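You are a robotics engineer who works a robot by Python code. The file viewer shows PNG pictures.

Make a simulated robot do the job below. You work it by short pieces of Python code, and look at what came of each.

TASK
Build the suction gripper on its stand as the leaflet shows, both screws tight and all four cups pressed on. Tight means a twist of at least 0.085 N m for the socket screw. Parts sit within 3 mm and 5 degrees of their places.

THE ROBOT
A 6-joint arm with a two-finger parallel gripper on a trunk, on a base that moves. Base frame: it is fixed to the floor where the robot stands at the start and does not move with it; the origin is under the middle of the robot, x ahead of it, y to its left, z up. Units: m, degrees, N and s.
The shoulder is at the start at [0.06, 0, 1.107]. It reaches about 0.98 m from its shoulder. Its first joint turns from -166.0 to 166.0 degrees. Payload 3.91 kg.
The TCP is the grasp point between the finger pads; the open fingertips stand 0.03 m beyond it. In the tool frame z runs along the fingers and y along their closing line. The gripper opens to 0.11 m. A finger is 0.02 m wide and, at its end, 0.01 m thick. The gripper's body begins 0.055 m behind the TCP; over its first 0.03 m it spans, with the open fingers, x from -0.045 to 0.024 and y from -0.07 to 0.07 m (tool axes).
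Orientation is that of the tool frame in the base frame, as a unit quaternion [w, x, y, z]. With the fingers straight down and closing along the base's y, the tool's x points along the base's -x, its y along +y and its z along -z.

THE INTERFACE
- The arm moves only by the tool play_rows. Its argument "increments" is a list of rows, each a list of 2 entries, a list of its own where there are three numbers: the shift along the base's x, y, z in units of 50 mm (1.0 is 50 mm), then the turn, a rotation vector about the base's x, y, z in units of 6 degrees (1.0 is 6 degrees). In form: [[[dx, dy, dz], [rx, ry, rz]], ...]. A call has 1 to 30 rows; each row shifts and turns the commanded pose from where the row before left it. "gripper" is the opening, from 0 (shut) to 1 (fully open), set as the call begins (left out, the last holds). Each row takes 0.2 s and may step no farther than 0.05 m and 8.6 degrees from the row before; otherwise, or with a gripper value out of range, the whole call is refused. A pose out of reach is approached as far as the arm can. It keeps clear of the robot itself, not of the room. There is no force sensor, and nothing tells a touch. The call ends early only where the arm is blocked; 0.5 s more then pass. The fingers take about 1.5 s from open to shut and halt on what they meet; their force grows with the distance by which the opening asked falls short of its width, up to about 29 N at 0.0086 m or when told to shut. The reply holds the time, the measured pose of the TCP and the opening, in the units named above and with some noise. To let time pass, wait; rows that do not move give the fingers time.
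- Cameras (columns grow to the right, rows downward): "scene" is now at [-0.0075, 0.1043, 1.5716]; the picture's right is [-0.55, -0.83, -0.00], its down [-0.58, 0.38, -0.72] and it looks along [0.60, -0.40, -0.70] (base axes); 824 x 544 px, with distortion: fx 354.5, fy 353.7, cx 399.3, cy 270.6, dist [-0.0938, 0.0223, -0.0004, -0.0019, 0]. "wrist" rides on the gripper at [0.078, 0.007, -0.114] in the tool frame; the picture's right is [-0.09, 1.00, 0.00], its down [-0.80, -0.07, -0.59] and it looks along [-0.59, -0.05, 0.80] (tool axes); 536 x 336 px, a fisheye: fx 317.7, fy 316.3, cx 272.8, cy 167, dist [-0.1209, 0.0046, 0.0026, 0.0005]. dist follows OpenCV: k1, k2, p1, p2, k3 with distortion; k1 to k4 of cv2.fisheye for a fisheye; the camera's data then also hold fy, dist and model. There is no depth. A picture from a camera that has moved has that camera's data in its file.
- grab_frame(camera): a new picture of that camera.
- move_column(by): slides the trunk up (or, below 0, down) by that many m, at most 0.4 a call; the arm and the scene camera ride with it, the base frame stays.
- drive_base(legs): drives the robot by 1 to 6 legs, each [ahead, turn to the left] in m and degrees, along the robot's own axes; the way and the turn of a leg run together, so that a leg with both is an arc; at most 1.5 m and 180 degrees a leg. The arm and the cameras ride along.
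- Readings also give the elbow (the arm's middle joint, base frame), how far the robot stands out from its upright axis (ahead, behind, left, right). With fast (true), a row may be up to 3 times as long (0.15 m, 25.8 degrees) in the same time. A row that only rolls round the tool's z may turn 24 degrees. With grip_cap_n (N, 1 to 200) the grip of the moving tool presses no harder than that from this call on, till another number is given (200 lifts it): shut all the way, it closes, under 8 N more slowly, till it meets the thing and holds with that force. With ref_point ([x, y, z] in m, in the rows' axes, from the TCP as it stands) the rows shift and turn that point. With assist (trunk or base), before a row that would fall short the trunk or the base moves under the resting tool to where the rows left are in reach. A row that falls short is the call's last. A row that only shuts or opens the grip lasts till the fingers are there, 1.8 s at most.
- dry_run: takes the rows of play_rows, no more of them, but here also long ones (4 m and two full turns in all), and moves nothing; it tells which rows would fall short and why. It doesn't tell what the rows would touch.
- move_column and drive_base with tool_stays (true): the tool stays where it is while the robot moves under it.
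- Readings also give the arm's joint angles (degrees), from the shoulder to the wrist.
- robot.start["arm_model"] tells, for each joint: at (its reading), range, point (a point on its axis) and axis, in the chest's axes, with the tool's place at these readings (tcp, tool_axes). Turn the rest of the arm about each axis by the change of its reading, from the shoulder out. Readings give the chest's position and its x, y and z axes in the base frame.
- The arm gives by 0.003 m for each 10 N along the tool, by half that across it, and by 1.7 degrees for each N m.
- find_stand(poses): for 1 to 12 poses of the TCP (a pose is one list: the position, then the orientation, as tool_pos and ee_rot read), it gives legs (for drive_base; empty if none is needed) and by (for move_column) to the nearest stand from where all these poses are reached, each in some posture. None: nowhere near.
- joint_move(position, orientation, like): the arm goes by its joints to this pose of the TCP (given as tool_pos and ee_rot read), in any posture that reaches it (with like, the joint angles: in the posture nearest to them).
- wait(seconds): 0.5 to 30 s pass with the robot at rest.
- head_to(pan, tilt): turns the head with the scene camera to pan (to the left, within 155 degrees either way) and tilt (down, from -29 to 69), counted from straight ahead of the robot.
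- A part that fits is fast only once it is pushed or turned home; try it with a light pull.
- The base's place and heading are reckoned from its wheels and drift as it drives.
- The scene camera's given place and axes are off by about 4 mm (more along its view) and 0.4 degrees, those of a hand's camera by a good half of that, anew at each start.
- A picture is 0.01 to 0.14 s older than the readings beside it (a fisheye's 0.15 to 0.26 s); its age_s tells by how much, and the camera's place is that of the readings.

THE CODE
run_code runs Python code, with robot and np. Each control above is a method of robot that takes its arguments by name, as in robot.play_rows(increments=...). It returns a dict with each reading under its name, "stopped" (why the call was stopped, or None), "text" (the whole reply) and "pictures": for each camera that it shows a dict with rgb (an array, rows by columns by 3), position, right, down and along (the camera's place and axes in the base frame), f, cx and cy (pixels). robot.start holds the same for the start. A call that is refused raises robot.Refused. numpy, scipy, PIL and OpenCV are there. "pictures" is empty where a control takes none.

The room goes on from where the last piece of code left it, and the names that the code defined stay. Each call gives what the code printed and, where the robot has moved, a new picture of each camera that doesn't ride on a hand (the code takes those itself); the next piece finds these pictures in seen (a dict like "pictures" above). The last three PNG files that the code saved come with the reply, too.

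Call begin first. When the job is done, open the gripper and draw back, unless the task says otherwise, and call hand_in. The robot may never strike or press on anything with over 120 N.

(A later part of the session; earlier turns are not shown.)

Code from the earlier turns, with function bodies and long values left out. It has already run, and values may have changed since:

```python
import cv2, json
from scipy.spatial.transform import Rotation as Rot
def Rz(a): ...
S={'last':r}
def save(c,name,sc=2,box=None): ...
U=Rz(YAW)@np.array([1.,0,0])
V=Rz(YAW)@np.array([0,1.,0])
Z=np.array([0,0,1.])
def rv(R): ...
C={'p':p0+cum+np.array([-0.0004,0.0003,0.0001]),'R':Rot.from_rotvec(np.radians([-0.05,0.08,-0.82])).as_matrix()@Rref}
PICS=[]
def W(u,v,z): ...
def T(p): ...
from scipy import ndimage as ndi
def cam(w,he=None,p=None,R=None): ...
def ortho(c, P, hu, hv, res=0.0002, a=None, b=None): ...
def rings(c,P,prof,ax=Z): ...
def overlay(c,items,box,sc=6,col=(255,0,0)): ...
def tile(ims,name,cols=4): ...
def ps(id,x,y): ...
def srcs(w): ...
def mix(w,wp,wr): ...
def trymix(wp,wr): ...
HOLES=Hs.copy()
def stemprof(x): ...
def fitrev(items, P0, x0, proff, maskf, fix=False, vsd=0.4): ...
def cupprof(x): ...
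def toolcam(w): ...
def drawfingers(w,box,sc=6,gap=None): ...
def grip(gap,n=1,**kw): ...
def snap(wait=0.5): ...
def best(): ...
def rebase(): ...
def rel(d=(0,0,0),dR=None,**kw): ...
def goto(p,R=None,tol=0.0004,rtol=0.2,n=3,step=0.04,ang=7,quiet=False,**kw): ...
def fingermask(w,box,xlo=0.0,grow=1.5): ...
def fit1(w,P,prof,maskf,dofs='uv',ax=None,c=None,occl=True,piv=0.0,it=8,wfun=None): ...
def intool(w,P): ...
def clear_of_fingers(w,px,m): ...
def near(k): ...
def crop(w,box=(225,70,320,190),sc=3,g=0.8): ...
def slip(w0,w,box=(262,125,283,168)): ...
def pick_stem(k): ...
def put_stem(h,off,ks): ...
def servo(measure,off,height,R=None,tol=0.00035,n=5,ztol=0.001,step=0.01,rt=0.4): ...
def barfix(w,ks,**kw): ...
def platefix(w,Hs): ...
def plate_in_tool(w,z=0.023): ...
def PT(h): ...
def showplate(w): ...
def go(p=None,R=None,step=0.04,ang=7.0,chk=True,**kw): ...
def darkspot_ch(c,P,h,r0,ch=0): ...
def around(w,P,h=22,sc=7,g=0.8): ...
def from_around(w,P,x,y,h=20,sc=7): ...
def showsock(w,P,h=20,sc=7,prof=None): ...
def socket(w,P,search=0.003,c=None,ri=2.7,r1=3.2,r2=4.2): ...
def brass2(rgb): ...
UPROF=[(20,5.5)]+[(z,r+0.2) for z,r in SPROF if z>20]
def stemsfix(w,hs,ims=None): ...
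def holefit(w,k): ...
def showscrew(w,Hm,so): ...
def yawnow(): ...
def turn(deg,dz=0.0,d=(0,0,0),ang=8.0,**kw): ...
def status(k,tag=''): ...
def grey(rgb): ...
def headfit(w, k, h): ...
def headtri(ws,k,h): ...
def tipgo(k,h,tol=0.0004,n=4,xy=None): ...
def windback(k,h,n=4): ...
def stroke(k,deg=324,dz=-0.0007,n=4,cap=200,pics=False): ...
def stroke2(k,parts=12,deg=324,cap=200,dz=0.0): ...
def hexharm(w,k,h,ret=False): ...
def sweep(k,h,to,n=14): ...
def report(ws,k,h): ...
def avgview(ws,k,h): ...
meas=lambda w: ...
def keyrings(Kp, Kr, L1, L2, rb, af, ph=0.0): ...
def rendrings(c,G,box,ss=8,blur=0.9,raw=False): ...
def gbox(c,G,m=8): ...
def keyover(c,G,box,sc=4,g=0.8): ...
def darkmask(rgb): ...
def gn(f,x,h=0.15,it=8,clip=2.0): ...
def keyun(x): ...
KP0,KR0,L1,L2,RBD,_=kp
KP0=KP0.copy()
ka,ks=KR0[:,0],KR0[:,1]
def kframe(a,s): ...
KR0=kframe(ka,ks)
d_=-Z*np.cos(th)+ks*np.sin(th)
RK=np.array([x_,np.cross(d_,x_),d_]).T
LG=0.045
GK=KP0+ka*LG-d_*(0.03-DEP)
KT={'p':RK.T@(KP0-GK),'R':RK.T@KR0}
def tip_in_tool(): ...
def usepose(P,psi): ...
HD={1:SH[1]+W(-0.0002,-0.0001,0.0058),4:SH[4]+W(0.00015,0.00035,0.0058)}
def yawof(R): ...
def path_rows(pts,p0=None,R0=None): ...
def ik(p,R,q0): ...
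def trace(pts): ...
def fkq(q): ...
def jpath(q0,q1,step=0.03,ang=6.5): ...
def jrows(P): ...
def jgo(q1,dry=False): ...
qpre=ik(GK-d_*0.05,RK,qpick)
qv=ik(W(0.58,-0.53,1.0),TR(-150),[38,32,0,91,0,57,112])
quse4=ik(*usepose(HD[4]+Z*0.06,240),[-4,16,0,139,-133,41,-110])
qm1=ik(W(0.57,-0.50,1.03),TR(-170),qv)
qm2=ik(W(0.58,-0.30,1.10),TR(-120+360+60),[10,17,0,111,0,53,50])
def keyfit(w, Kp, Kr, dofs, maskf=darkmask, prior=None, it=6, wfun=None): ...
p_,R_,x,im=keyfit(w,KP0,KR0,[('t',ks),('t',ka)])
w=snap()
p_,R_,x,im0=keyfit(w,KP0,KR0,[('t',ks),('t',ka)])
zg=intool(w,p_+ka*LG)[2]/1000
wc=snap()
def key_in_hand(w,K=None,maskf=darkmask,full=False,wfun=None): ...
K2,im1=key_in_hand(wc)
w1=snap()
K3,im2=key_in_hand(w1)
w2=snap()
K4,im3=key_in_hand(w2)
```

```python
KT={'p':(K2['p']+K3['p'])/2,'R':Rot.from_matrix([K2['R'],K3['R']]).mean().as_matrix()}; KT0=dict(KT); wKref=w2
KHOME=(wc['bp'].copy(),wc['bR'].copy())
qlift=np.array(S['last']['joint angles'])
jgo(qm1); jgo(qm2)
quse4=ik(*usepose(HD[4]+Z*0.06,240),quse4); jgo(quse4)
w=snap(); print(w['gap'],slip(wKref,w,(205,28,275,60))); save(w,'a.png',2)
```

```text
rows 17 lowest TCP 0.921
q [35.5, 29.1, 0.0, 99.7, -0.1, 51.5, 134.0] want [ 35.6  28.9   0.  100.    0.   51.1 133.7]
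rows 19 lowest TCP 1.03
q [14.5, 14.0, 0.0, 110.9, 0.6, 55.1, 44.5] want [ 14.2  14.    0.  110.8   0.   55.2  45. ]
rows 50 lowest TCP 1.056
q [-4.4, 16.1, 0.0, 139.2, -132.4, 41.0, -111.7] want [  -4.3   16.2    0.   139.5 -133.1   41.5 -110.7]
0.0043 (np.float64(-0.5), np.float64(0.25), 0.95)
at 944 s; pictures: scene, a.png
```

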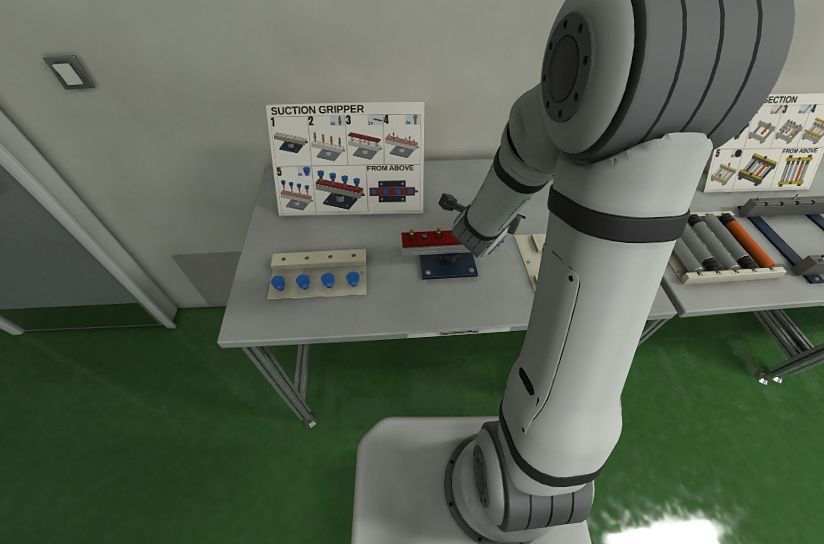

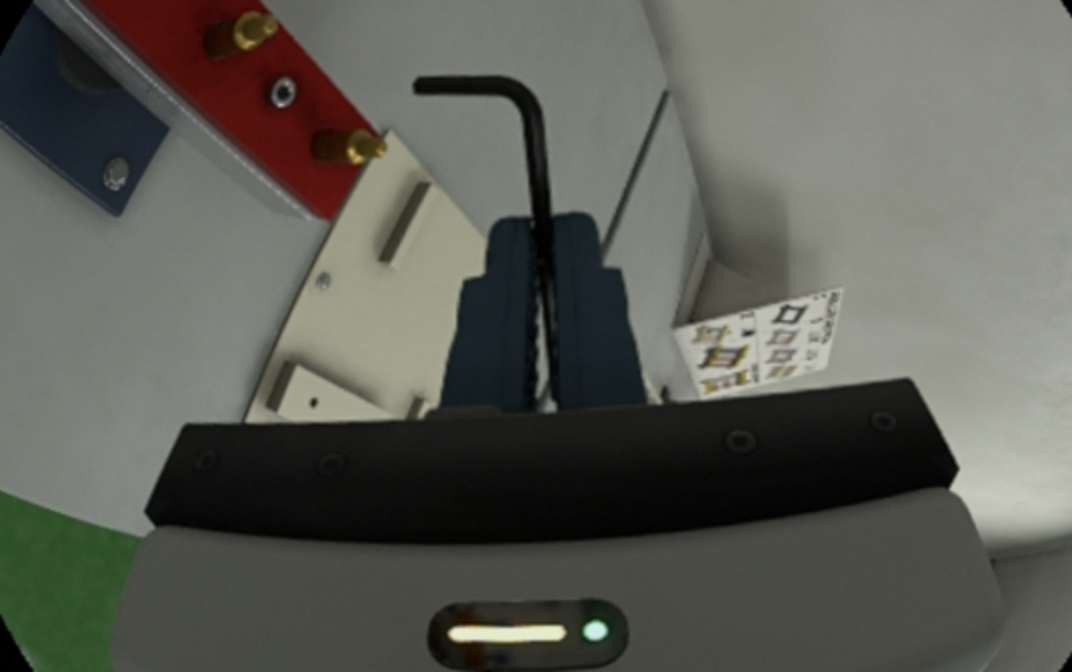

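```python
K5,imk=key_in_hand(w)
def ktip(w=None):
    p,R=(w['bp'],w['bR']) if w else best(); return p+R@tip_in_tool()
def kgoto(P,psi,n=3,tol=0.0004,step=0.01,rt=0.3):
    pt,Rt=usepose(P,psi)
    for i in range(n+1):
        bp,bR=best(); e=ktip()-P; er=rv(bR@Rt.T)
        if i==n or (np.abs(T(e)).max()<tol and np.abs(er).max()<rt+0.1): break
        t=T(e); t=np.sign(t)*np.maximum(np.abs(t)*0.55,np.abs(t)-0.0006)
        kk=(1.0 if np.abs(er).max()>1 else 0.5) if np.abs(er).max()>rt else 0
        dR=Rot.from_rotvec(np.radians(-er*kk)).as_matrix(); o=bR@tip_in_tool()
        rel(-W(*t)-(dR@o-o),dR,step=step,ang=4,quiet=True)
    print('tip err',np.round(T(e)*1000,2),np.round(T(er),2),'tries',i)
kgoto(HD[4]+Z*0.025,240,n=2); kgoto(HD[4]+Z*0.008,240,n=3)
HEADP=[(-6,5),(-0.5,5),(0,4.5)]
def scene_over(w,k,d=np.zeros(3),box=(150,0,290,110),sc=8):
    c=cam(w); c['rgb']=np.clip((w['rgb']/255.)**0.7*255,0,255).astype(np.uint8)
    hs=(3,5) if k==4 else (0,2)
    return overlay(c,[(HOLES[h]+d,[(11.5,5.5)]+UPROF) for h in hs]+[(HD[k]+d,HEADP),(HD[k]+d,[(0,2.7),(0.01,2.7)])],box,sc,(0,255,0))
w=snap(); tile([scene_over(w,4)],'a.png'); tile([crop(w,(170,20,240,70),14,0.7)],'b.png')
```

```text
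in hand dx [ 0.19 -0.06  1.04 -0.97 -0.1  -0.13] tip [ 45.2  -28.23  41.81]
tip err [ 0.93  0.22 -0.37] [-0.06 -0.13 -0.06] tries 2
tip err [ 0.31  0.19 -0.32] [-0.15 -0.24 -0.01] tries 3
at 948 s; pictures: scene, a.png, b.png
```

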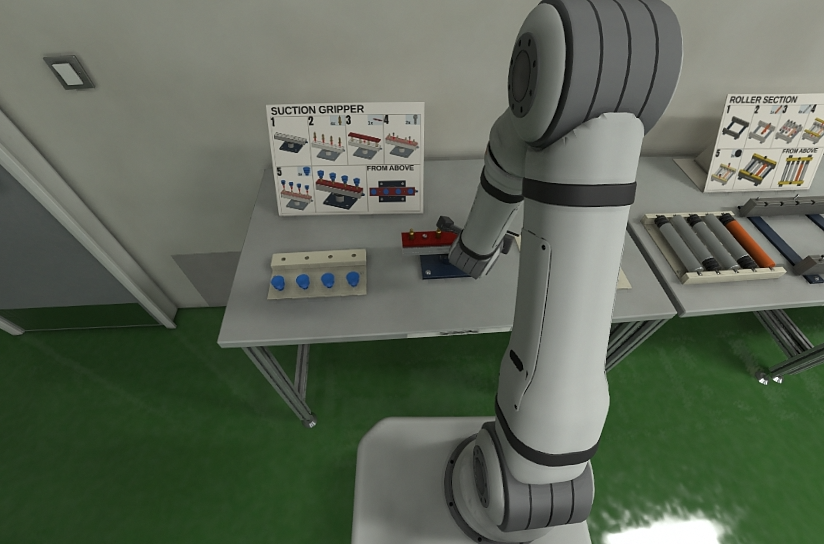

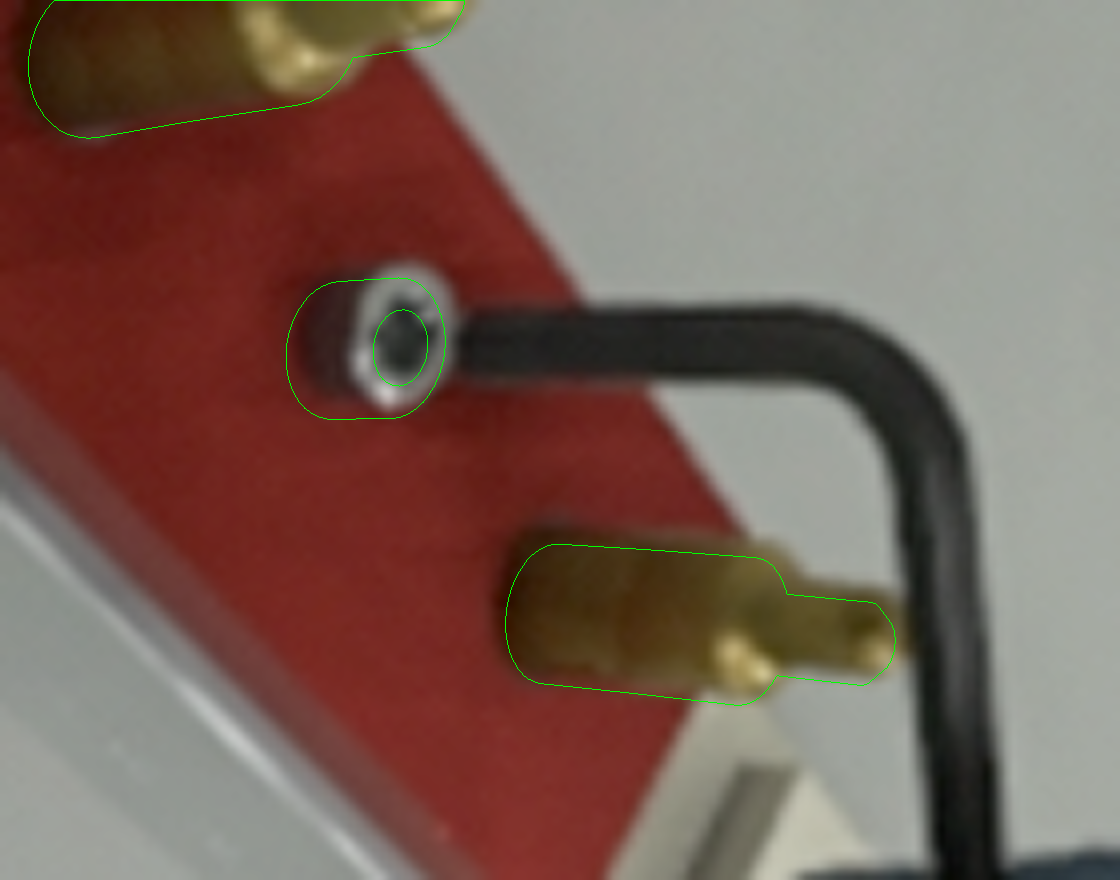

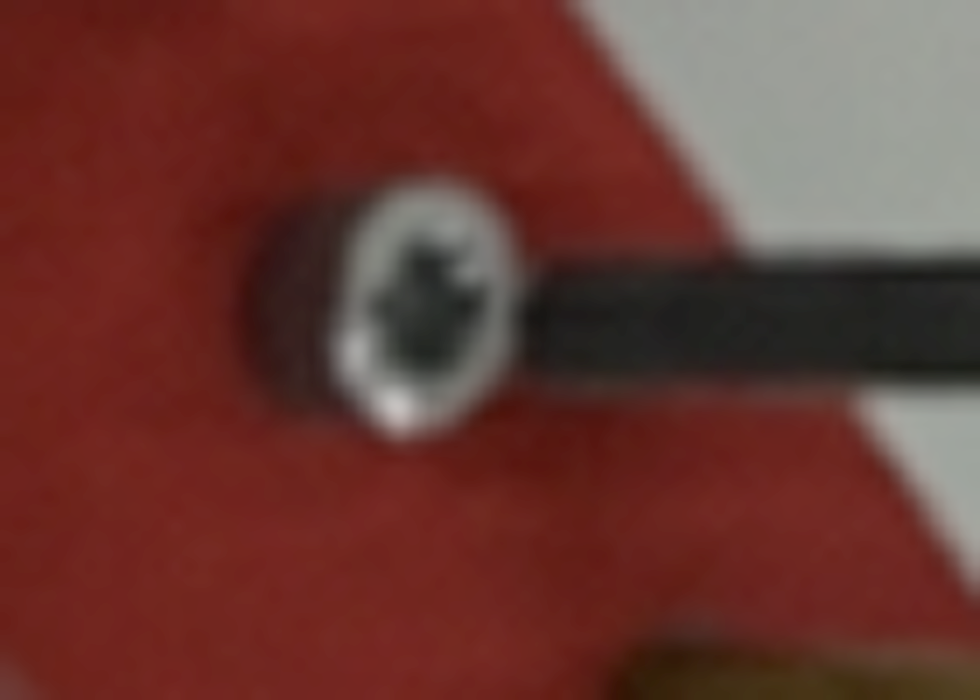

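```python
def headring(w,P,search=0.0025):
    c=cam(w); res=0.0001; n=65; h=search+n*res
    im=ortho(c,P,h,h,res).astype(np.float32)[...,1:].mean(2); im=np.minimum(im,np.percentile(im,90))
    yy,xx=np.mgrid[-n:n+1,-n:n+1]; r=np.hypot(xx,yy)*res*1000
    ring=((r>3.1)&(r<4.9)).astype(np.float32); inn=(r<2.4).astype(np.float32); out=((r>5.3)&(r<6.4)).astype(np.float32)
    K=ring/ring.sum()-0.4*inn/inn.sum()-0.6*out/out.sum()
    s=cv2.matchTemplate(im,K,cv2.TM_CCORR); i,j=np.unravel_index(s.argmax(),s.shape); m=(s.shape[0]-1)/2
    return P+U*(m-i)*res+V*(m-j)*res
def AM_(psi): a=Rz(psi)@U; return a,np.cross(-Z,a)
def amz(e,psi): a,m=AM_(psi); return np.round(np.array([e@a,e@m,e[2]])*1000,2)
def lock(k,h,psi,n=3):
    out=[]
    for i in range(n):
        w=snap(0 if i else 0.5); Hh=headring(w,HD[k]); ds=stemsfix(w,[h])[0]; out.append(Hh-HD[k]-ds); print('head',amz(Hh-HD[k],psi),'stem',amz(ds,psi))
    return np.mean(out,0)
dK=lock(4,5,240)
kmeas=lambda w:HD[4]+stemsfix(w,[5])[0]+dK
Ru=usepose(HD[4],240)[1]
w,Hm,e=servo(kmeas,tip_in_tool(),0.002,R=Ru,tol=0.0003,n=7,ztol=0.0006,step=0.004)
print(amz(e,240),T(C['p']-w['bp'])*1000)
def kshow(w,Hm,K=None,box=(180,22,240,66),sc=9):
    K=K or KT; c=cam(w); G=keyrings(w['bp']+w['bR']@K['p'],w['bR']@K['R'],L1,L2,RBD,0.0048)
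    im=keyover(c,G,box,sc,0.7); Rg=(rings(c,Hm,[(0,5),(0,2.7)])-[box[0],box[1]]+0.5)*sc-0.5
    for r_ in Rg: cv2.polylines(im,[np.round(r_*16).astype(np.int32)],True,(255,255,0),1,cv2.LINE_AA,4)
    return im
tile([crop(w,(180,22,240,66),9,0.7),kshow(w,Hm)],'a.png')
```

```text
head [-0.7  -0.41  0.  ] stem [-1.28  0.75  0.  ]
head [-0.7  -0.41  0.  ] stem [-1.24  0.68  0.  ]
head [-0.7  -0.41  0.  ] stem [-1.14  0.47  0.  ]
  servo 0 err [-0.86  0.19  5.66] rot [-0.1  -0.19  0.01]
  servo 1 err [ 0.13 -0.77  1.45] rot [-0.08 -0.21 -0.02]
  servo 2 err [ 0.6  -1.24 -0.24] rot [-0.07 -0.14  0.02]
  servo 3 err [-0.1  -0.17  0.48] rot [-0.06 -0.17  0.01]
[0.19 0.   0.48] [ 0.3056 -0.0474 -0.2801]
at 952 s; pictures: scene, a.png
```

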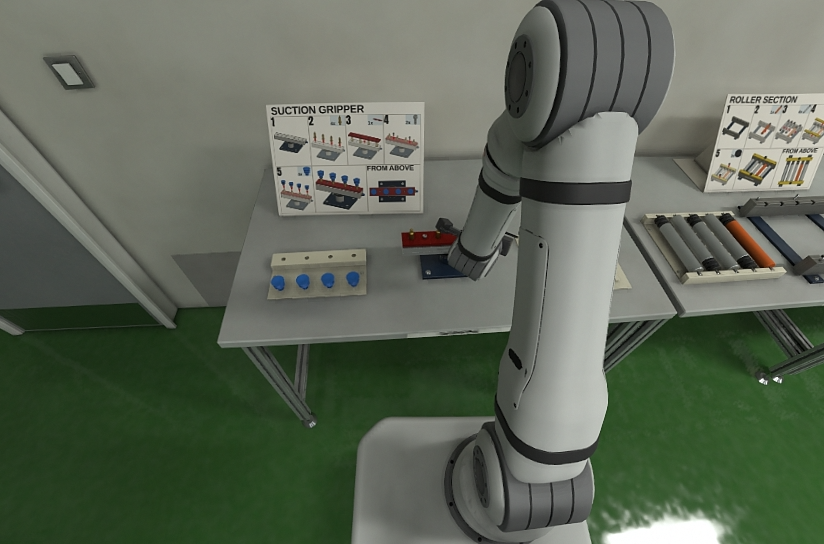

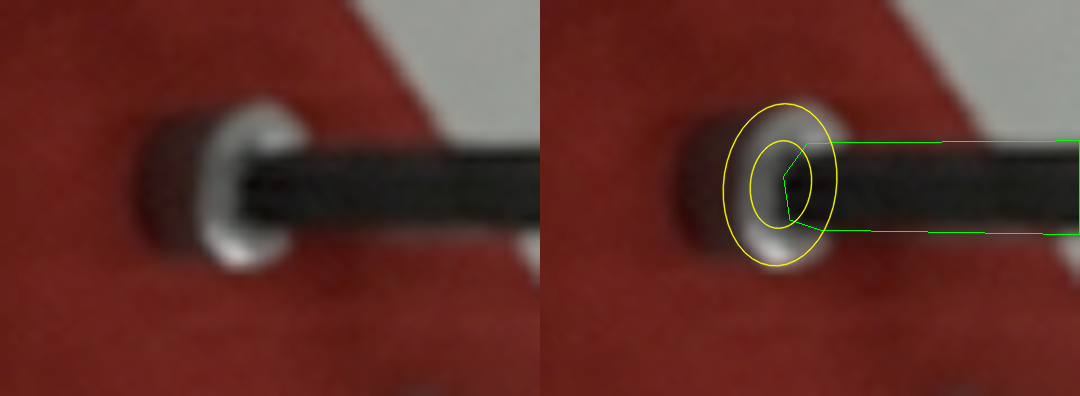

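```python
def headring2(w,P,search=0.0025,K=None):
    K=K or KT; c=cam(w); res=0.0001; n=65; h=search+n*res
    G=keyrings(w['bp']+w['bR']@K['p'],w['bR']@K['R'],L1,L2+0.0002,RBD,0.0062); km=rendrings(c,G,(0,0,536,336),2,0.6)
    c2_=dict(c); c2_['rgb']=km; M=(ortho(c2_,P,h,h,res)<0.15).astype(np.float32)
    im=ortho(c,P,h,h,res).astype(np.float32)[...,1:].mean(2); im=np.minimum(im,np.percentile(im,92))
    yy,xx=np.mgrid[-n:n+1,-n:n+1]; r=np.hypot(xx,yy)*res*1000
    Tm=cv2.GaussianBlur(((r>2.9)&(r<4.9)).astype(np.float32),(0,0),5); Wn=(r<6.4).astype(np.float32)
    cc=lambda a,b:cv2.matchTemplate(a.astype(np.float32),b.astype(np.float32),cv2.TM_CCORR)
    N=cc(M,Wn); sI=cc(M*im,Wn); sT=cc(M,Tm*Wn); sII=cc(M*im*im,Wn); sTT=cc(M,Tm*Tm*Wn); sIT=cc(M*im,Tm*Wn)
    s=(sIT-sI*sT/N)/np.sqrt((sII-sI**2/N)*(sTT-sT**2/N)); i,j=np.unravel_index(s.argmax(),s.shape); m=(s.shape[0]-1)/2
    return P+U*(m-i)*res+V*(m-j)*res
for x in PICS[-7:]: print(amz(headring2(x,HD[4])-HD[4],240),amz(ktip(x)-headring2(x,HD[4]),240))
kmeas=lambda w:headring2(w,HD[4])
w,Hm,e=servo(kmeas,tip_in_tool(),0.002,R=Ru,tol=0.0003,n=7,ztol=0.0006,step=0.004)
print(amz(e,240),T(C['p']-w['bp'])*1000)
tile([crop(w,(180,22,240,66),9,0.7),kshow(w,Hm)],'a.png')
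```

```text
[-0.7  -0.41  0.  ] [0.33 0.64 7.66]
[-0.7  -0.41  0.  ] [0.33 0.64 7.66]
[-0.7  -0.41  0.  ] [0.33 0.64 7.66]
[-0.7  -0.41  0.  ] [0.33 0.64 7.66]
[-0.53  0.08  0.  ] [0.31 0.25 3.45]
[-0.68  0.62  0.  ] [ 0.34 -0.2   1.76]
[-0.35  0.2   0.  ] [-0.39  1.19  2.48]
  servo 0 err [-0.84  0.93  0.47] rot [-0.06 -0.16  0.01]
  servo 1 err [-0.46 -0.43 -0.22] rot [-0.05 -0.14 -0.05]
  servo 2 err [-0.46 -0.43 -0.2 ] rot [-0.05 -0.14 -0.05]
  servo 3 err [0.19 0.05 0.08] rot [-0.1  -0.17  0.01]
[-0.13 -0.14  0.08] [-0.23    0.8689  0.0832]
at 956 s; pictures: scene, a.png
```

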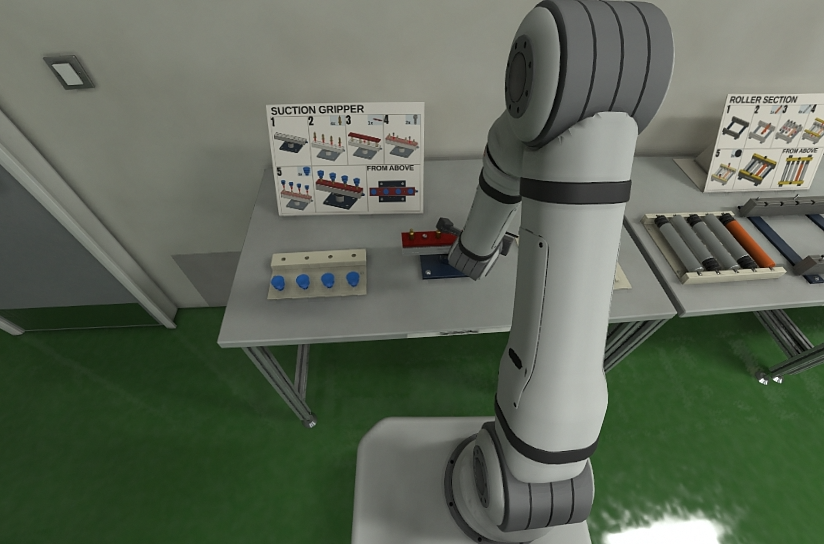

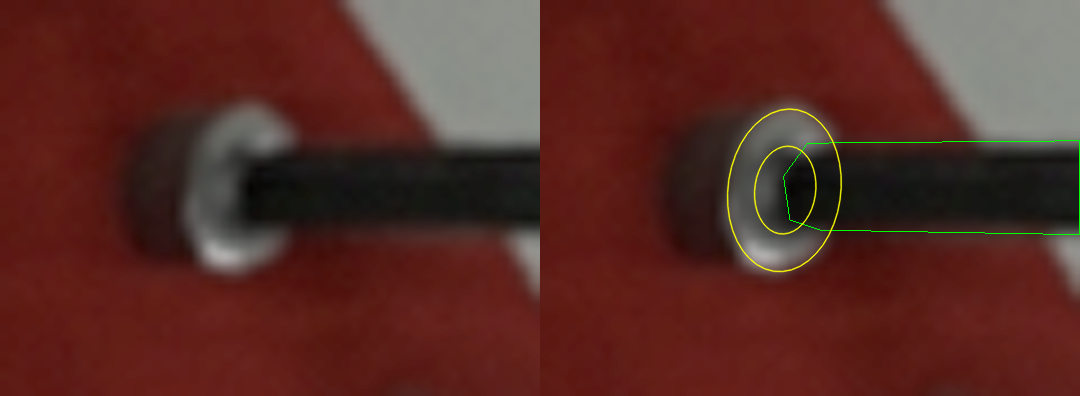

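```python
def linepos(prof):
    p=np.array(prof,float); i=ndi.gaussian_filter1d(p,2).argmin(); lo=np.median(p[max(0,i-2):i+3]); out=[]
    for sgn in (-1,1):
        j=i; hi=p[np.clip(i+sgn*9,0,len(p)-1)]; th=lo+(hi-lo)*0.5
        while 0<j<len(p)-1 and p[j]<th: j+=sgn
        out.append(j-sgn*(p[j]-th)/(p[j]-p[j-sgn]+1e-9))
    return np.mean(out)
def keypix(w):
    g=w['rgb'].astype(np.float32).max(2)
    return np.array([250+linepos(g[60:66,250:290].mean(0)),250+linepos(g[88:94,250:290].mean(0)),26+linepos(g[26:62,240:248].mean(1)),26+linepos(g[26:62,220:226].mean(1))])
kp0=keypix(w); print(kp0,keypix(wKref)); z0=(C['p']-w['bp'])
def kstat(k,psi,tag=''):
    w=snap(); Hm=headring2(w,HD[k]); e=ktip(w)-Hm; Rt=usepose(HD[k],psi)[1]
    print(tag,'tip(a,m,z)',amz(e,psi),'fk',amz(ktip(w)-HD[k],psi),'lag',amz(C['p']-w['bp']-z0,psi),'yaw err',round(rv(w['bR']@Rt.T)[2],2),'cmd',round(rv(w['bR']@C['R'].T)[2],2),'key px',np.round(keypix(w)-kp0,2),'gap',w['gap']); return w,Hm,e
ims=[]
for i in range(5):
    rel(-Z*0.001,quiet=True); w,Hm,e=kstat(4,240); ims.append(kshow(w,Hm,sc=6))
    if np.abs(keypix(w)-kp0).max()>0.8 or (C['p']-w['bp']-z0)[2]<-0.0012: break
tile(ims,'a.png',3)
```

```text
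[266.3193 268.9726  42.5623  42.3776] [266.3637 269.03    42.2456  42.1173]
 tip(a,m,z) [-0.21 -0.4   1.73] fk [-0.86 -0.72  1.73] lag [ 0.27  0.38 -0.65] yaw err 0.01 cmd -0.07 key px [ 0.01 -0.01 -0.01  0.06] gap 0.0043
 tip(a,m,z) [-0.53 -0.56  0.58] fk [-0.55 -0.79  0.58] lag [-0.04  0.4  -0.49] yaw err -0.04 cmd -0.13 key px [-0.01 -0.02 -0.    0.01] gap 0.0043
 tip(a,m,z) [-0.38 -0.89 -0.54] fk [-0.75 -1.14 -0.54] lag [ 0.15  0.68 -0.31] yaw err -0.05 cmd -0.14 key px [ 0.03  0.02 -0.07 -0.02] gap 0.0043
 tip(a,m,z) [-0.06 -0.67 -0.94] fk [-0.99 -0.48 -0.94] lag [ 0.38 -0.28 -0.75] yaw err -0.21 cmd -0.3 key px [ 0.28  0.25 -0.19 -0.36] gap 0.0043
 tip(a,m,z) [ 0.03 -1.07 -1.29] fk [-0.56 -0.5  -1.29] lag [-0.12 -0.   -1.45] yaw err -0.03 cmd -0.12 key px [ 0.28  0.26 -0.22 -0.36] gap 0.0043
at 960 s; pictures: scene, a.png
```

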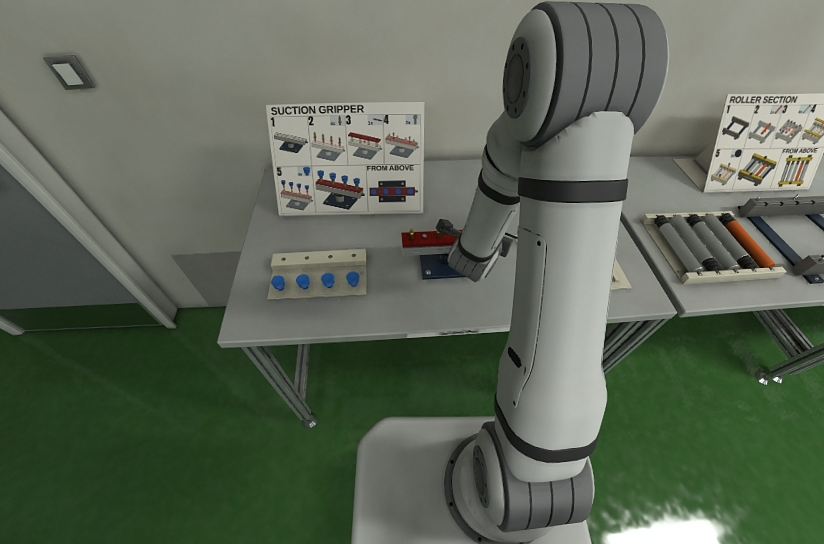

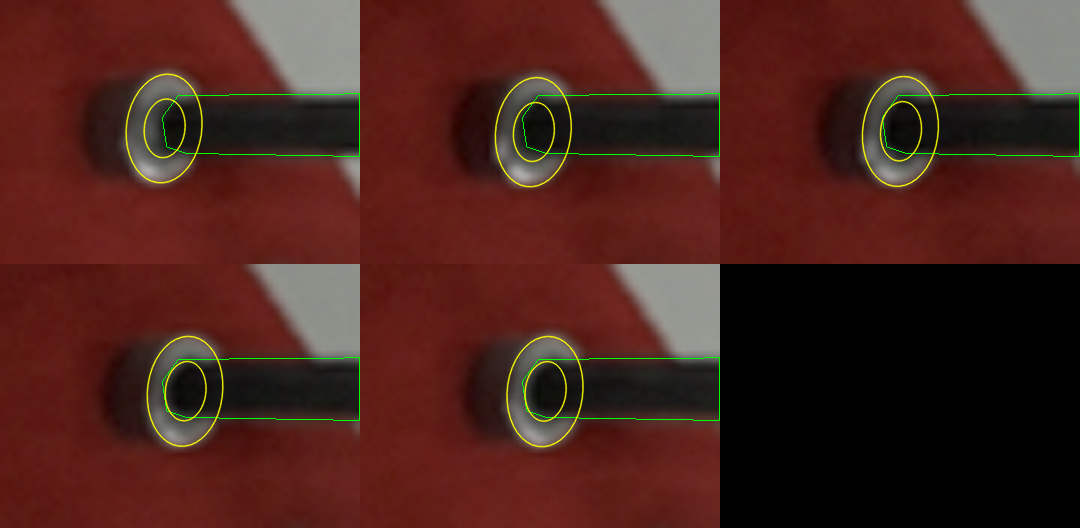

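```python
def kturn(deg,d=(0,0,0),ang=3):
    o=C['R']@tip_in_tool(); dR=Rz(deg); rel(np.array(d)-(dR@o-o),dR,ang=ang,step=0.003,quiet=True)
psi=240; ims=[]
for dpsi in (3,3,3,3):
    kturn(dpsi); psi+=dpsi; w,Hm,e=kstat(4,psi,str(psi)); ims.append(kshow(w,Hm,sc=6))
    if (C['p']-w['bp']-z0)[2]>-0.0005 or np.abs(keypix(w)-kp0).max()>1.5: break
tile(ims,'a.png',3)
```

```text
243 tip(a,m,z) [-0.32 -0.46 -3.01] fk [-0.81 -0.32 -3.01] lag [ 0.22 -0.14  0.14] yaw err -0.12 cmd -0.21 key px [ 0.12 -0.1  -0.17 -0.19] gap 0.0043
at 961 s; pictures: scene, a.png
```

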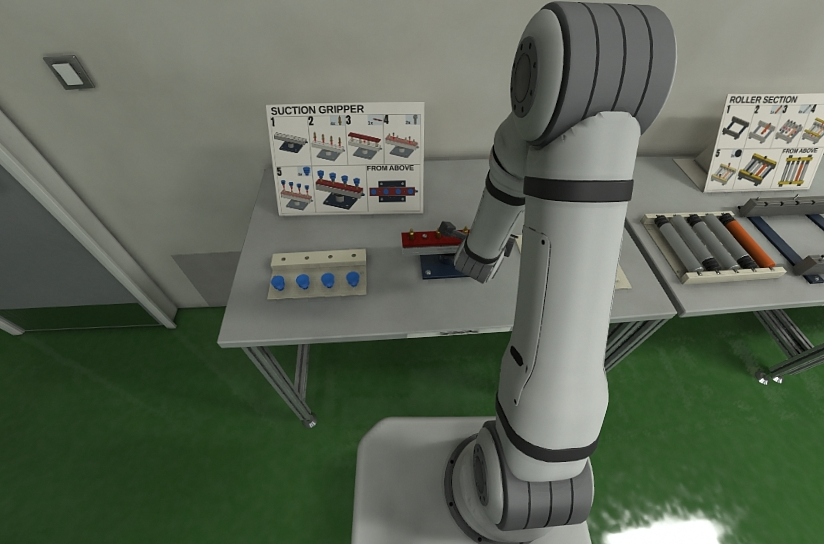

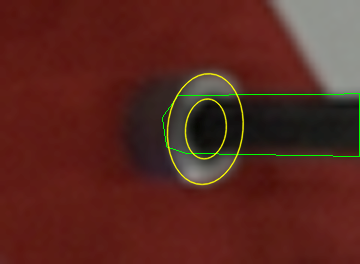

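```python
ims=[]
for i in range(4):
    rel(-Z*0.0008,quiet=True); w,Hm,e=kstat(4,psi); ims.append(kshow(w,Hm,sc=6))
    if np.abs(keypix(w)-kp0).max()>0.9 or (C['p']-w['bp']-z0)[2]<-0.0009: break
tile(ims,'a.png',4)
```

```text
tip(a,m,z) [-0.29 -0.4  -3.02] fk [-0.6  -0.35 -3.02] lag [ 0.02 -0.16 -0.63] yaw err -0.19 cmd -0.27 key px [ 0.18 -0.07 -0.2  -0.19] gap 0.0043
 tip(a,m,z) [-0.2  -0.72 -3.27] fk [-0.6  -0.63 -3.27] lag [-0.11  0.11 -1.04] yaw err -0.14 cmd -0.22 key px [ 0.27  0.1  -0.22 -0.35] gap 0.0043
at 963 s; pictures: scene, a.png
```

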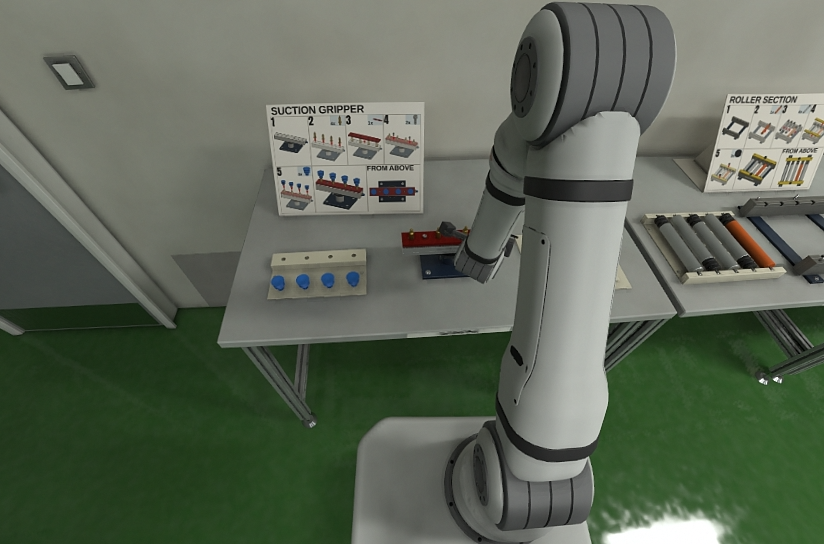

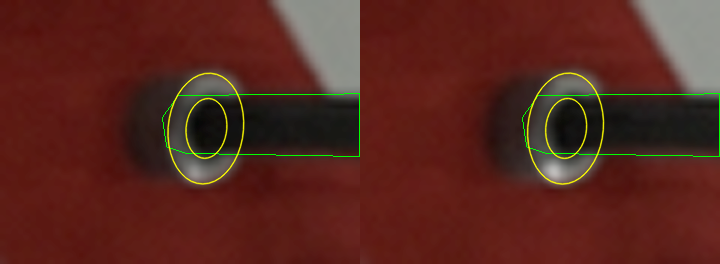

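```python
rel(Z*0.0003,quiet=True)
ims=[]; kp1=keypix(w); TL=[]
for i in range(7):
    kturn(-3); psi-=3; w,Hm,e=kstat(4,psi,str(psi)); ims.append(kshow(w,Hm,box=(180,22,290,100),sc=3))
    if np.abs(keypix(w)-kp1).max()>1.2 or rv(w['bR']@C['R'].T)[2]>0.6 or e[2]>-0.002: break
tile(ims,'a.png',4)
```

```text
240 tip(a,m,z) [-0.29 -0.07 -2.83] fk [-1.27 -0.77 -2.83] lag [ 0.54  0.47 -1.27] yaw err -0.14 cmd -0.22 key px [ 0.19  0.28 -0.25 -0.31] gap 0.0043
237 tip(a,m,z) [-0.11 -1.14 -3.47] fk [-0.59 -0.95 -3.47] lag [-0.24  0.67 -0.53] yaw err -0.07 cmd -0.15 key px [ 0.17  0.02 -0.21  0.06] gap 0.0043
234 tip(a,m,z) [-0.25 -0.96 -3.18] fk [-0.67 -1.02 -3.18] lag [-0.26  0.65 -0.66] yaw err -0.11 cmd -0.2 key px [ 0.2   0.01 -0.03  0.06] gap 0.0043
231 tip(a,m,z) [-0.01 -1.01 -3.52] fk [-1.09 -0.91 -3.52] lag [ 0.36  0.32 -0.39] yaw err -0.35 cmd -0.44 key px [ 0.07  0.13 -0.16 -0.08] gap 0.0043
228 tip(a,m,z) [ 0.   -0.98 -3.57] fk [-1.02 -0.47 -3.57] lag [ 0.31 -0.   -0.4 ] yaw err -0.19 cmd -0.28 key px [-0.05  0.14 -0.31 -0.17] gap 0.0043
225 tip(a,m,z) [ 0.08 -1.46 -3.69] fk [-0.56 -0.96 -3.69] lag [-0.14  0.72 -0.4 ] yaw err -0.09 cmd -0.18 key px [-0.74 -0.03 -0.3   0.1 ] gap 0.0043
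222 tip(a,m,z) [-0.06 -0.94 -3.21] fk [-0.62 -0.92 -3.21] lag [-0.1   0.65 -0.81] yaw err 0.05 cmd -0.04 key px [-1.42 -0.02 -0.31  0.14] gap 0.0043
at 971 s; pictures: scene, a.png
```

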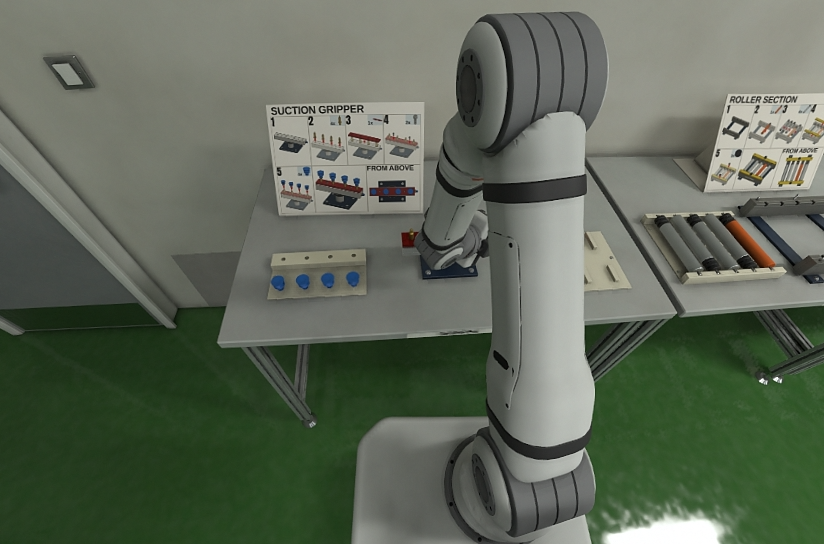

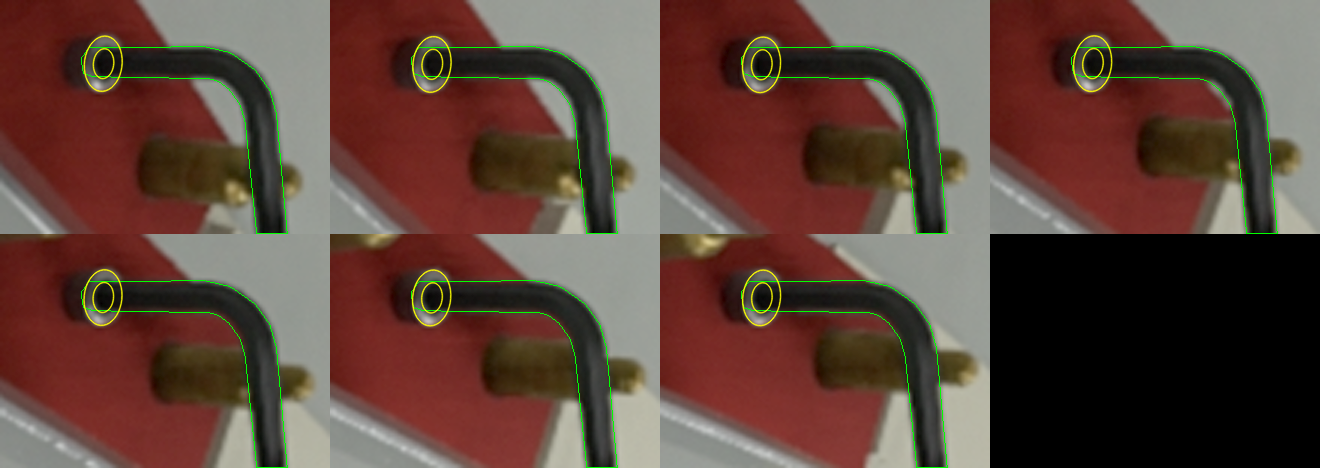

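```python
ims=[]
for i in range(8):
    kturn(-3); psi-=3; w,Hm,e=kstat(4,psi,str(psi)); ims.append(kshow(w,Hm,box=(180,22,290,110),sc=3))
    if np.abs(keypix(w)-kp1)[1:].max()>1.0 or rv(w['bR']@C['R'].T)[2]>0.5 or e[2]>-0.002 or abs(amz(e,psi)[1])>2.2: break
tile(ims,'a.png',4); print(S['last']['joint angles'])
```

```text
219 tip(a,m,z) [ 0.02 -0.88 -3.4 ] fk [-0.18 -0.79 -3.4 ] lag [-0.49  0.73 -0.75] yaw err -0.13 cmd -0.21 key px [-3.08  0.08 -0.47 -0.07] gap 0.0043
216 tip(a,m,z) [-0.03 -0.88 -3.44] fk [-0.39 -0.9  -3.44] lag [-0.4   0.68 -0.5 ] yaw err -0.07 cmd -0.16 key px [-2.7   0.06 -0.61 -0.07] gap 0.0043
213 tip(a,m,z) [-0.06 -0.89 -3.43] fk [-0.09 -1.03 -3.43] lag [-0.64  0.63 -0.44] yaw err -0.17 cmd -0.26 key px [ 0.01  0.03 -0.7  -0.05] gap 0.0043
210 tip(a,m,z) [-0.32 -0.56 -3.44] fk [-0.7  -0.32 -3.44] lag [-0.02  0.21 -0.57] yaw err -0.15 cmd -0.23 key px [ 0.23 -0.07 -0.8  -0.08] gap 0.0043
207 tip(a,m,z) [-0.3  -0.45 -3.55] fk [-0.88 -0.41 -3.55] lag [ 0.02  0.23 -0.26] yaw err -0.1 cmd -0.19 key px [ 0.34  0.03 -0.83 -0.09] gap 0.0043
204 tip(a,m,z) [-0.31 -0.62 -3.47] fk [-0.61 -0.42 -3.47] lag [-0.22  0.33 -0.38] yaw err 0.0 cmd -0.08 key px [ 0.22 -0.04 -0.84 -0.1 ] gap 0.0043
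201 tip(a,m,z) [-0.06 -1.07 -3.99] fk [-0.54 -0.39 -3.99] lag [-0.18  0.26  0.08] yaw err -0.21 cmd -0.29 key px [ 0.32  0.11 -1.2  -0.31] gap 0.0043
198 tip(a,m,z) [-0.22 -0.87 -3.72] fk [-0.6  -0.68 -3.72] lag [-0.03  0.4  -0.17] yaw err -0.26 cmd -0.35 key px [ 0.12 -0.05  1.29 -0.46] gap 0.0043
[-18.5, 34.8, 0.0, 120.6, -76.7, 63.6, -117.8]
at 980 s; pictures: scene, a.png
```

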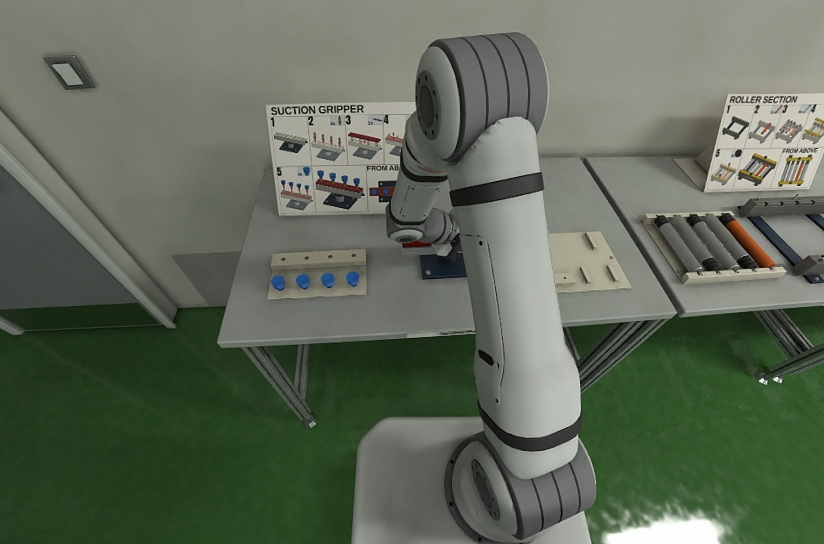

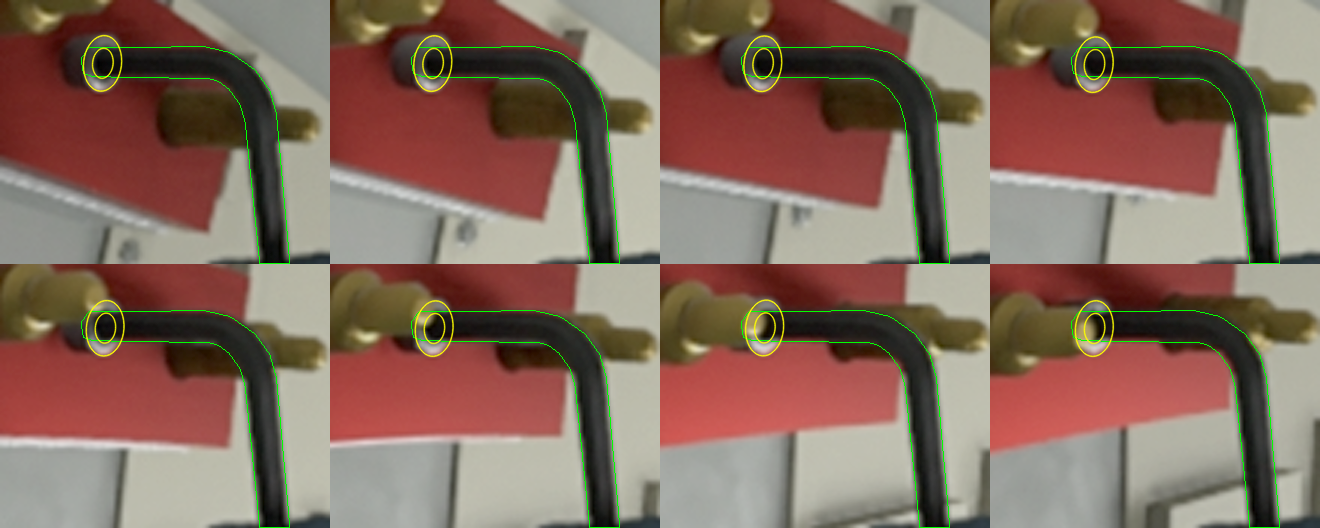

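```python
for dpsi in (-4,-4):
    kturn(dpsi); psi+=dpsi; w,Hm,e=kstat(4,psi,str(psi))
sv=w
kturn(3); psi+=3; w,Hm,e=kstat(4,psi,'back '+str(psi))
rel(Z*0.003,quiet=True); w,Hm,e=kstat(4,psi,'up'); rel(Z*0.004,quiet=True); w,Hm,e=kstat(4,psi,'up')
assert ktip(w)[2]-HD[4][2]>0.0015
rel(Z*0.004,quiet=True); kturn(252-psi,ang=5); psi=252
Ru=usepose(HD[4],psi)[1]
w,Hm,e=servo(kmeas,tip_in_tool(),0.002,R=Ru,tol=0.0003,n=7,ztol=0.0006,step=0.004)
z0=(C['p']-w['bp']); print(amz(e,psi),keypix(w)-kp0)
save(sv,'a.png',2); save(w,'b.png',2)
```

```text
194 tip(a,m,z) [-0.56 -2.51 -4.01] fk [-0.01  0.21 -4.01] lag [-0.52 -0.07 -0.15] yaw err -0.03 cmd -0.12 key px [ 0.15  0.02 -0.01 -0.4 ] gap 0.0043
190 tip(a,m,z) [-0.29  0.1  -3.52] fk [-0.19 -0.49 -3.52] lag [-0.49  0.61 -0.43] yaw err -0.24 cmd -0.32 key px [-0.19  0.23 -0.06 -0.18] gap 0.0043
back 193 tip(a,m,z) [-0.85 -2.77 -3.87] fk [-0.4  -0.31 -3.87] lag [-0.28  0.39 -0.11] yaw err -0.14 cmd -0.22 key px [ 0.15 -0.13  0.01 -0.53] gap 0.0043
up tip(a,m,z) [-0.24 -0.04 -1.09] fk [-0.3  -0.26 -1.09] lag [-0.27  0.45 -0.05] yaw err -0.09 cmd -0.17 key px [-0.13  0.01  0.04 -0.43] gap 0.0043
up tip(a,m,z) [-0.12 -0.31  2.4 ] fk [-0.31  0.06  2.4 ] lag [-0.24  0.19  0.42] yaw err -0.06 cmd -0.14 key px [-0.13  0.08  0.08 -0.36] gap 0.0043
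  servo 0 err [-0.43  0.33  5.28] rot [ 0.22 -0.07 -0.38]
  servo 1 err [ 0.02 -0.52  0.71] rot [ 0.25 -0.04 -0.44]
  servo 2 err [-1.02  0.49  0.43] rot [ 0.24 -0.06  0.04]
  servo 3 err [-0.03  0.73  0.36] rot [ 0.26 -0.05  0.04]
  servo 4 err [ 0.5  -0.61 -0.62] rot [ 0.25 -0.    0.1 ]
  servo 5 err [ 0.5  -0.61 -0.62] rot [ 0.25 -0.    0.1 ]
  servo 6 err [ 0.5  -0.61 -0.62] rot [ 0.25 -0.    0.1 ]
[ 0.43 -0.66 -0.62] [-0.0359  0.0723 -0.1861 -0.5393]
at 996 s; pictures: scene, a.png, b.png
```

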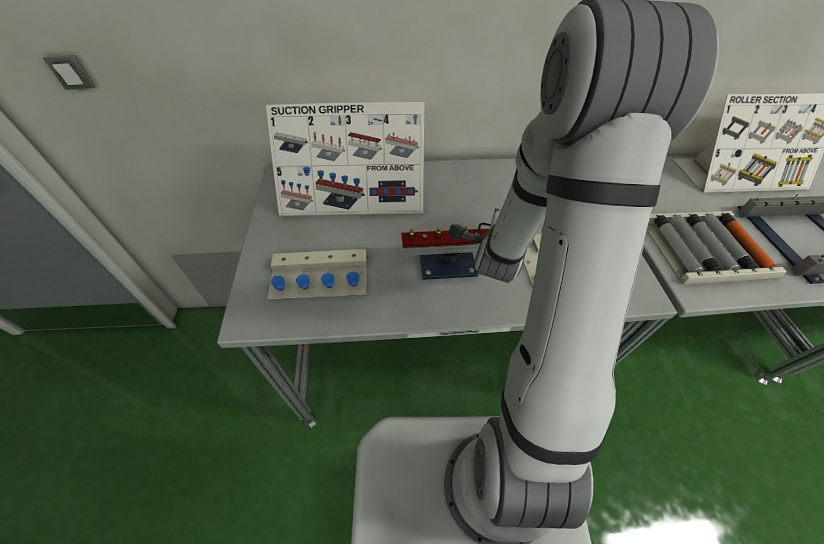

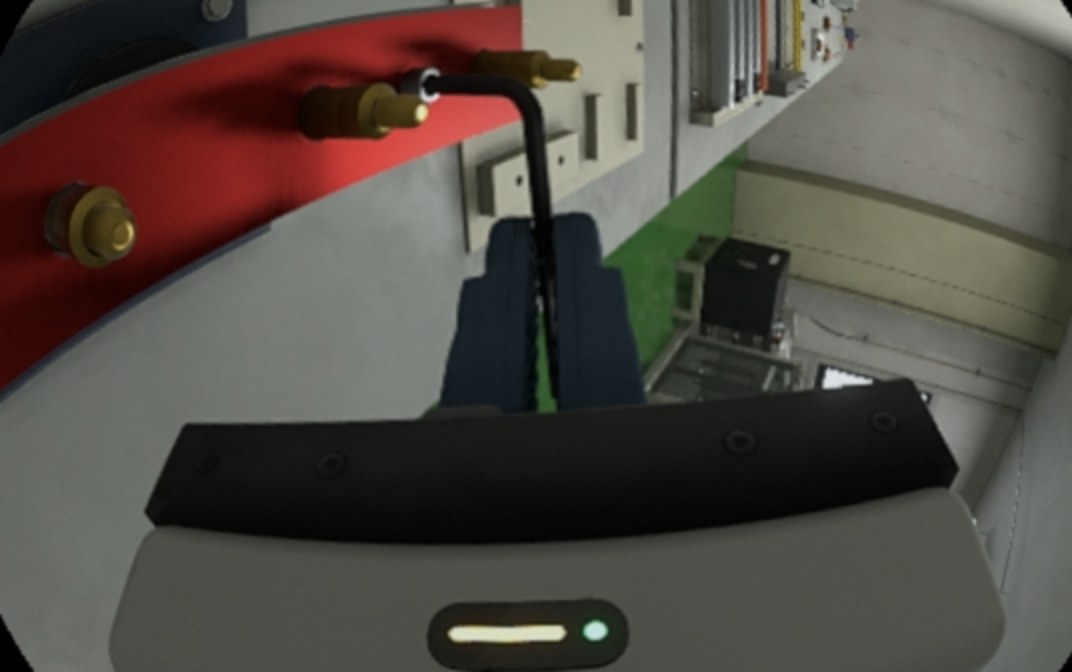

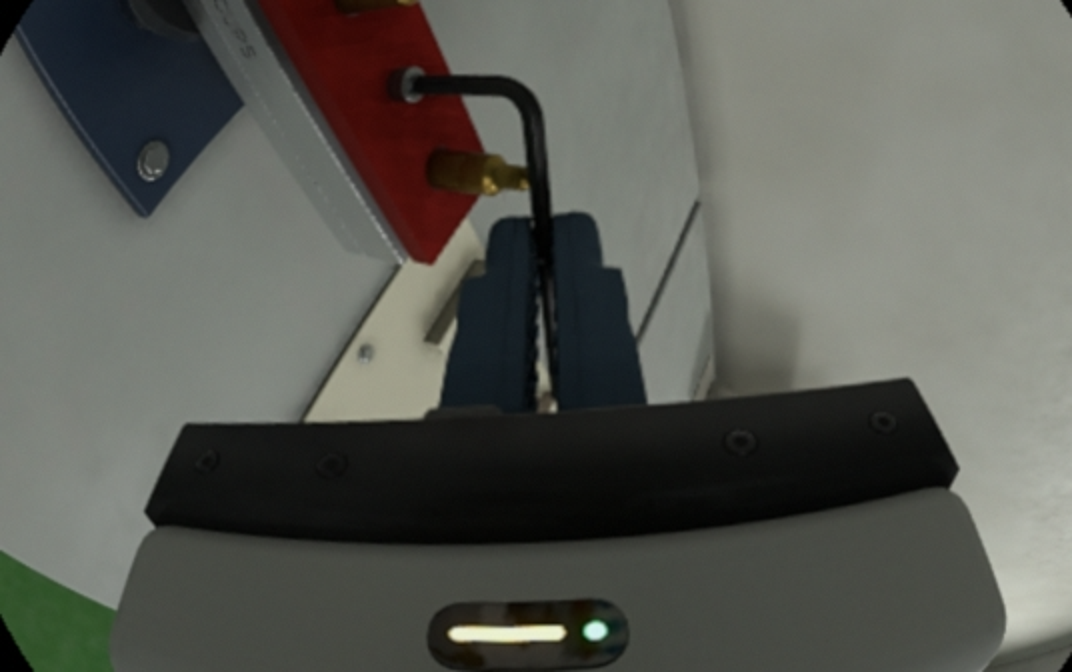

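```python
def kinsert(k,psi,nmax=8,dz=0.0008):
    ims=[]; kq=keypix(PICS[-1])
    for i in range(nmax):
        rel(-Z*dz,quiet=True); w,Hm,e=kstat(k,psi); ims.append(kshow(w,Hm,sc=5))
        if np.abs(keypix(w)-kq)[1:].max()>0.9 or (C['p']-w['bp']-z0)[2]<-0.0012: break
    return ims,w,e
z0=z0*0+np.array([z0[0],z0[1],z0[2]-0.0006])
ims,w,e=kinsert(4,psi); tile(ims,'a.png',4)
```

```text
tip(a,m,z) [ 0.52 -0.69  1.38] fk [-0.24 -0.13  1.38] lag [ 0.   0.  -0.2] yaw err 0.1 cmd -0.2 key px [-0.04  0.04 -0.19 -0.5 ] gap 0.0043
 tip(a,m,z) [-0.64 -0.41  0.58] fk [-1.23 -0.64  0.58] lag [ 0.98  0.43 -0.15] yaw err 0.05 cmd -0.25 key px [-0.04  0.13 -0.17 -0.33] gap 0.0043
 tip(a,m,z) [-0.47  0.65  0.29] fk [-1.23  0.27  0.29] lag [ 0.88 -0.59 -0.51] yaw err 0.02 cmd -0.29 key px [ 0.06  0.06 -0.16 -0.23] gap 0.0043
 tip(a,m,z) [-0.46  0.75  0.29] fk [-1.24  0.27  0.29] lag [ 0.9  -0.6  -1.31] yaw err 0.01 cmd -0.29 key px [ 0.12  0.11 -0.2  -0.28] gap 0.0043
at 999 s; pictures: scene, a.png
```

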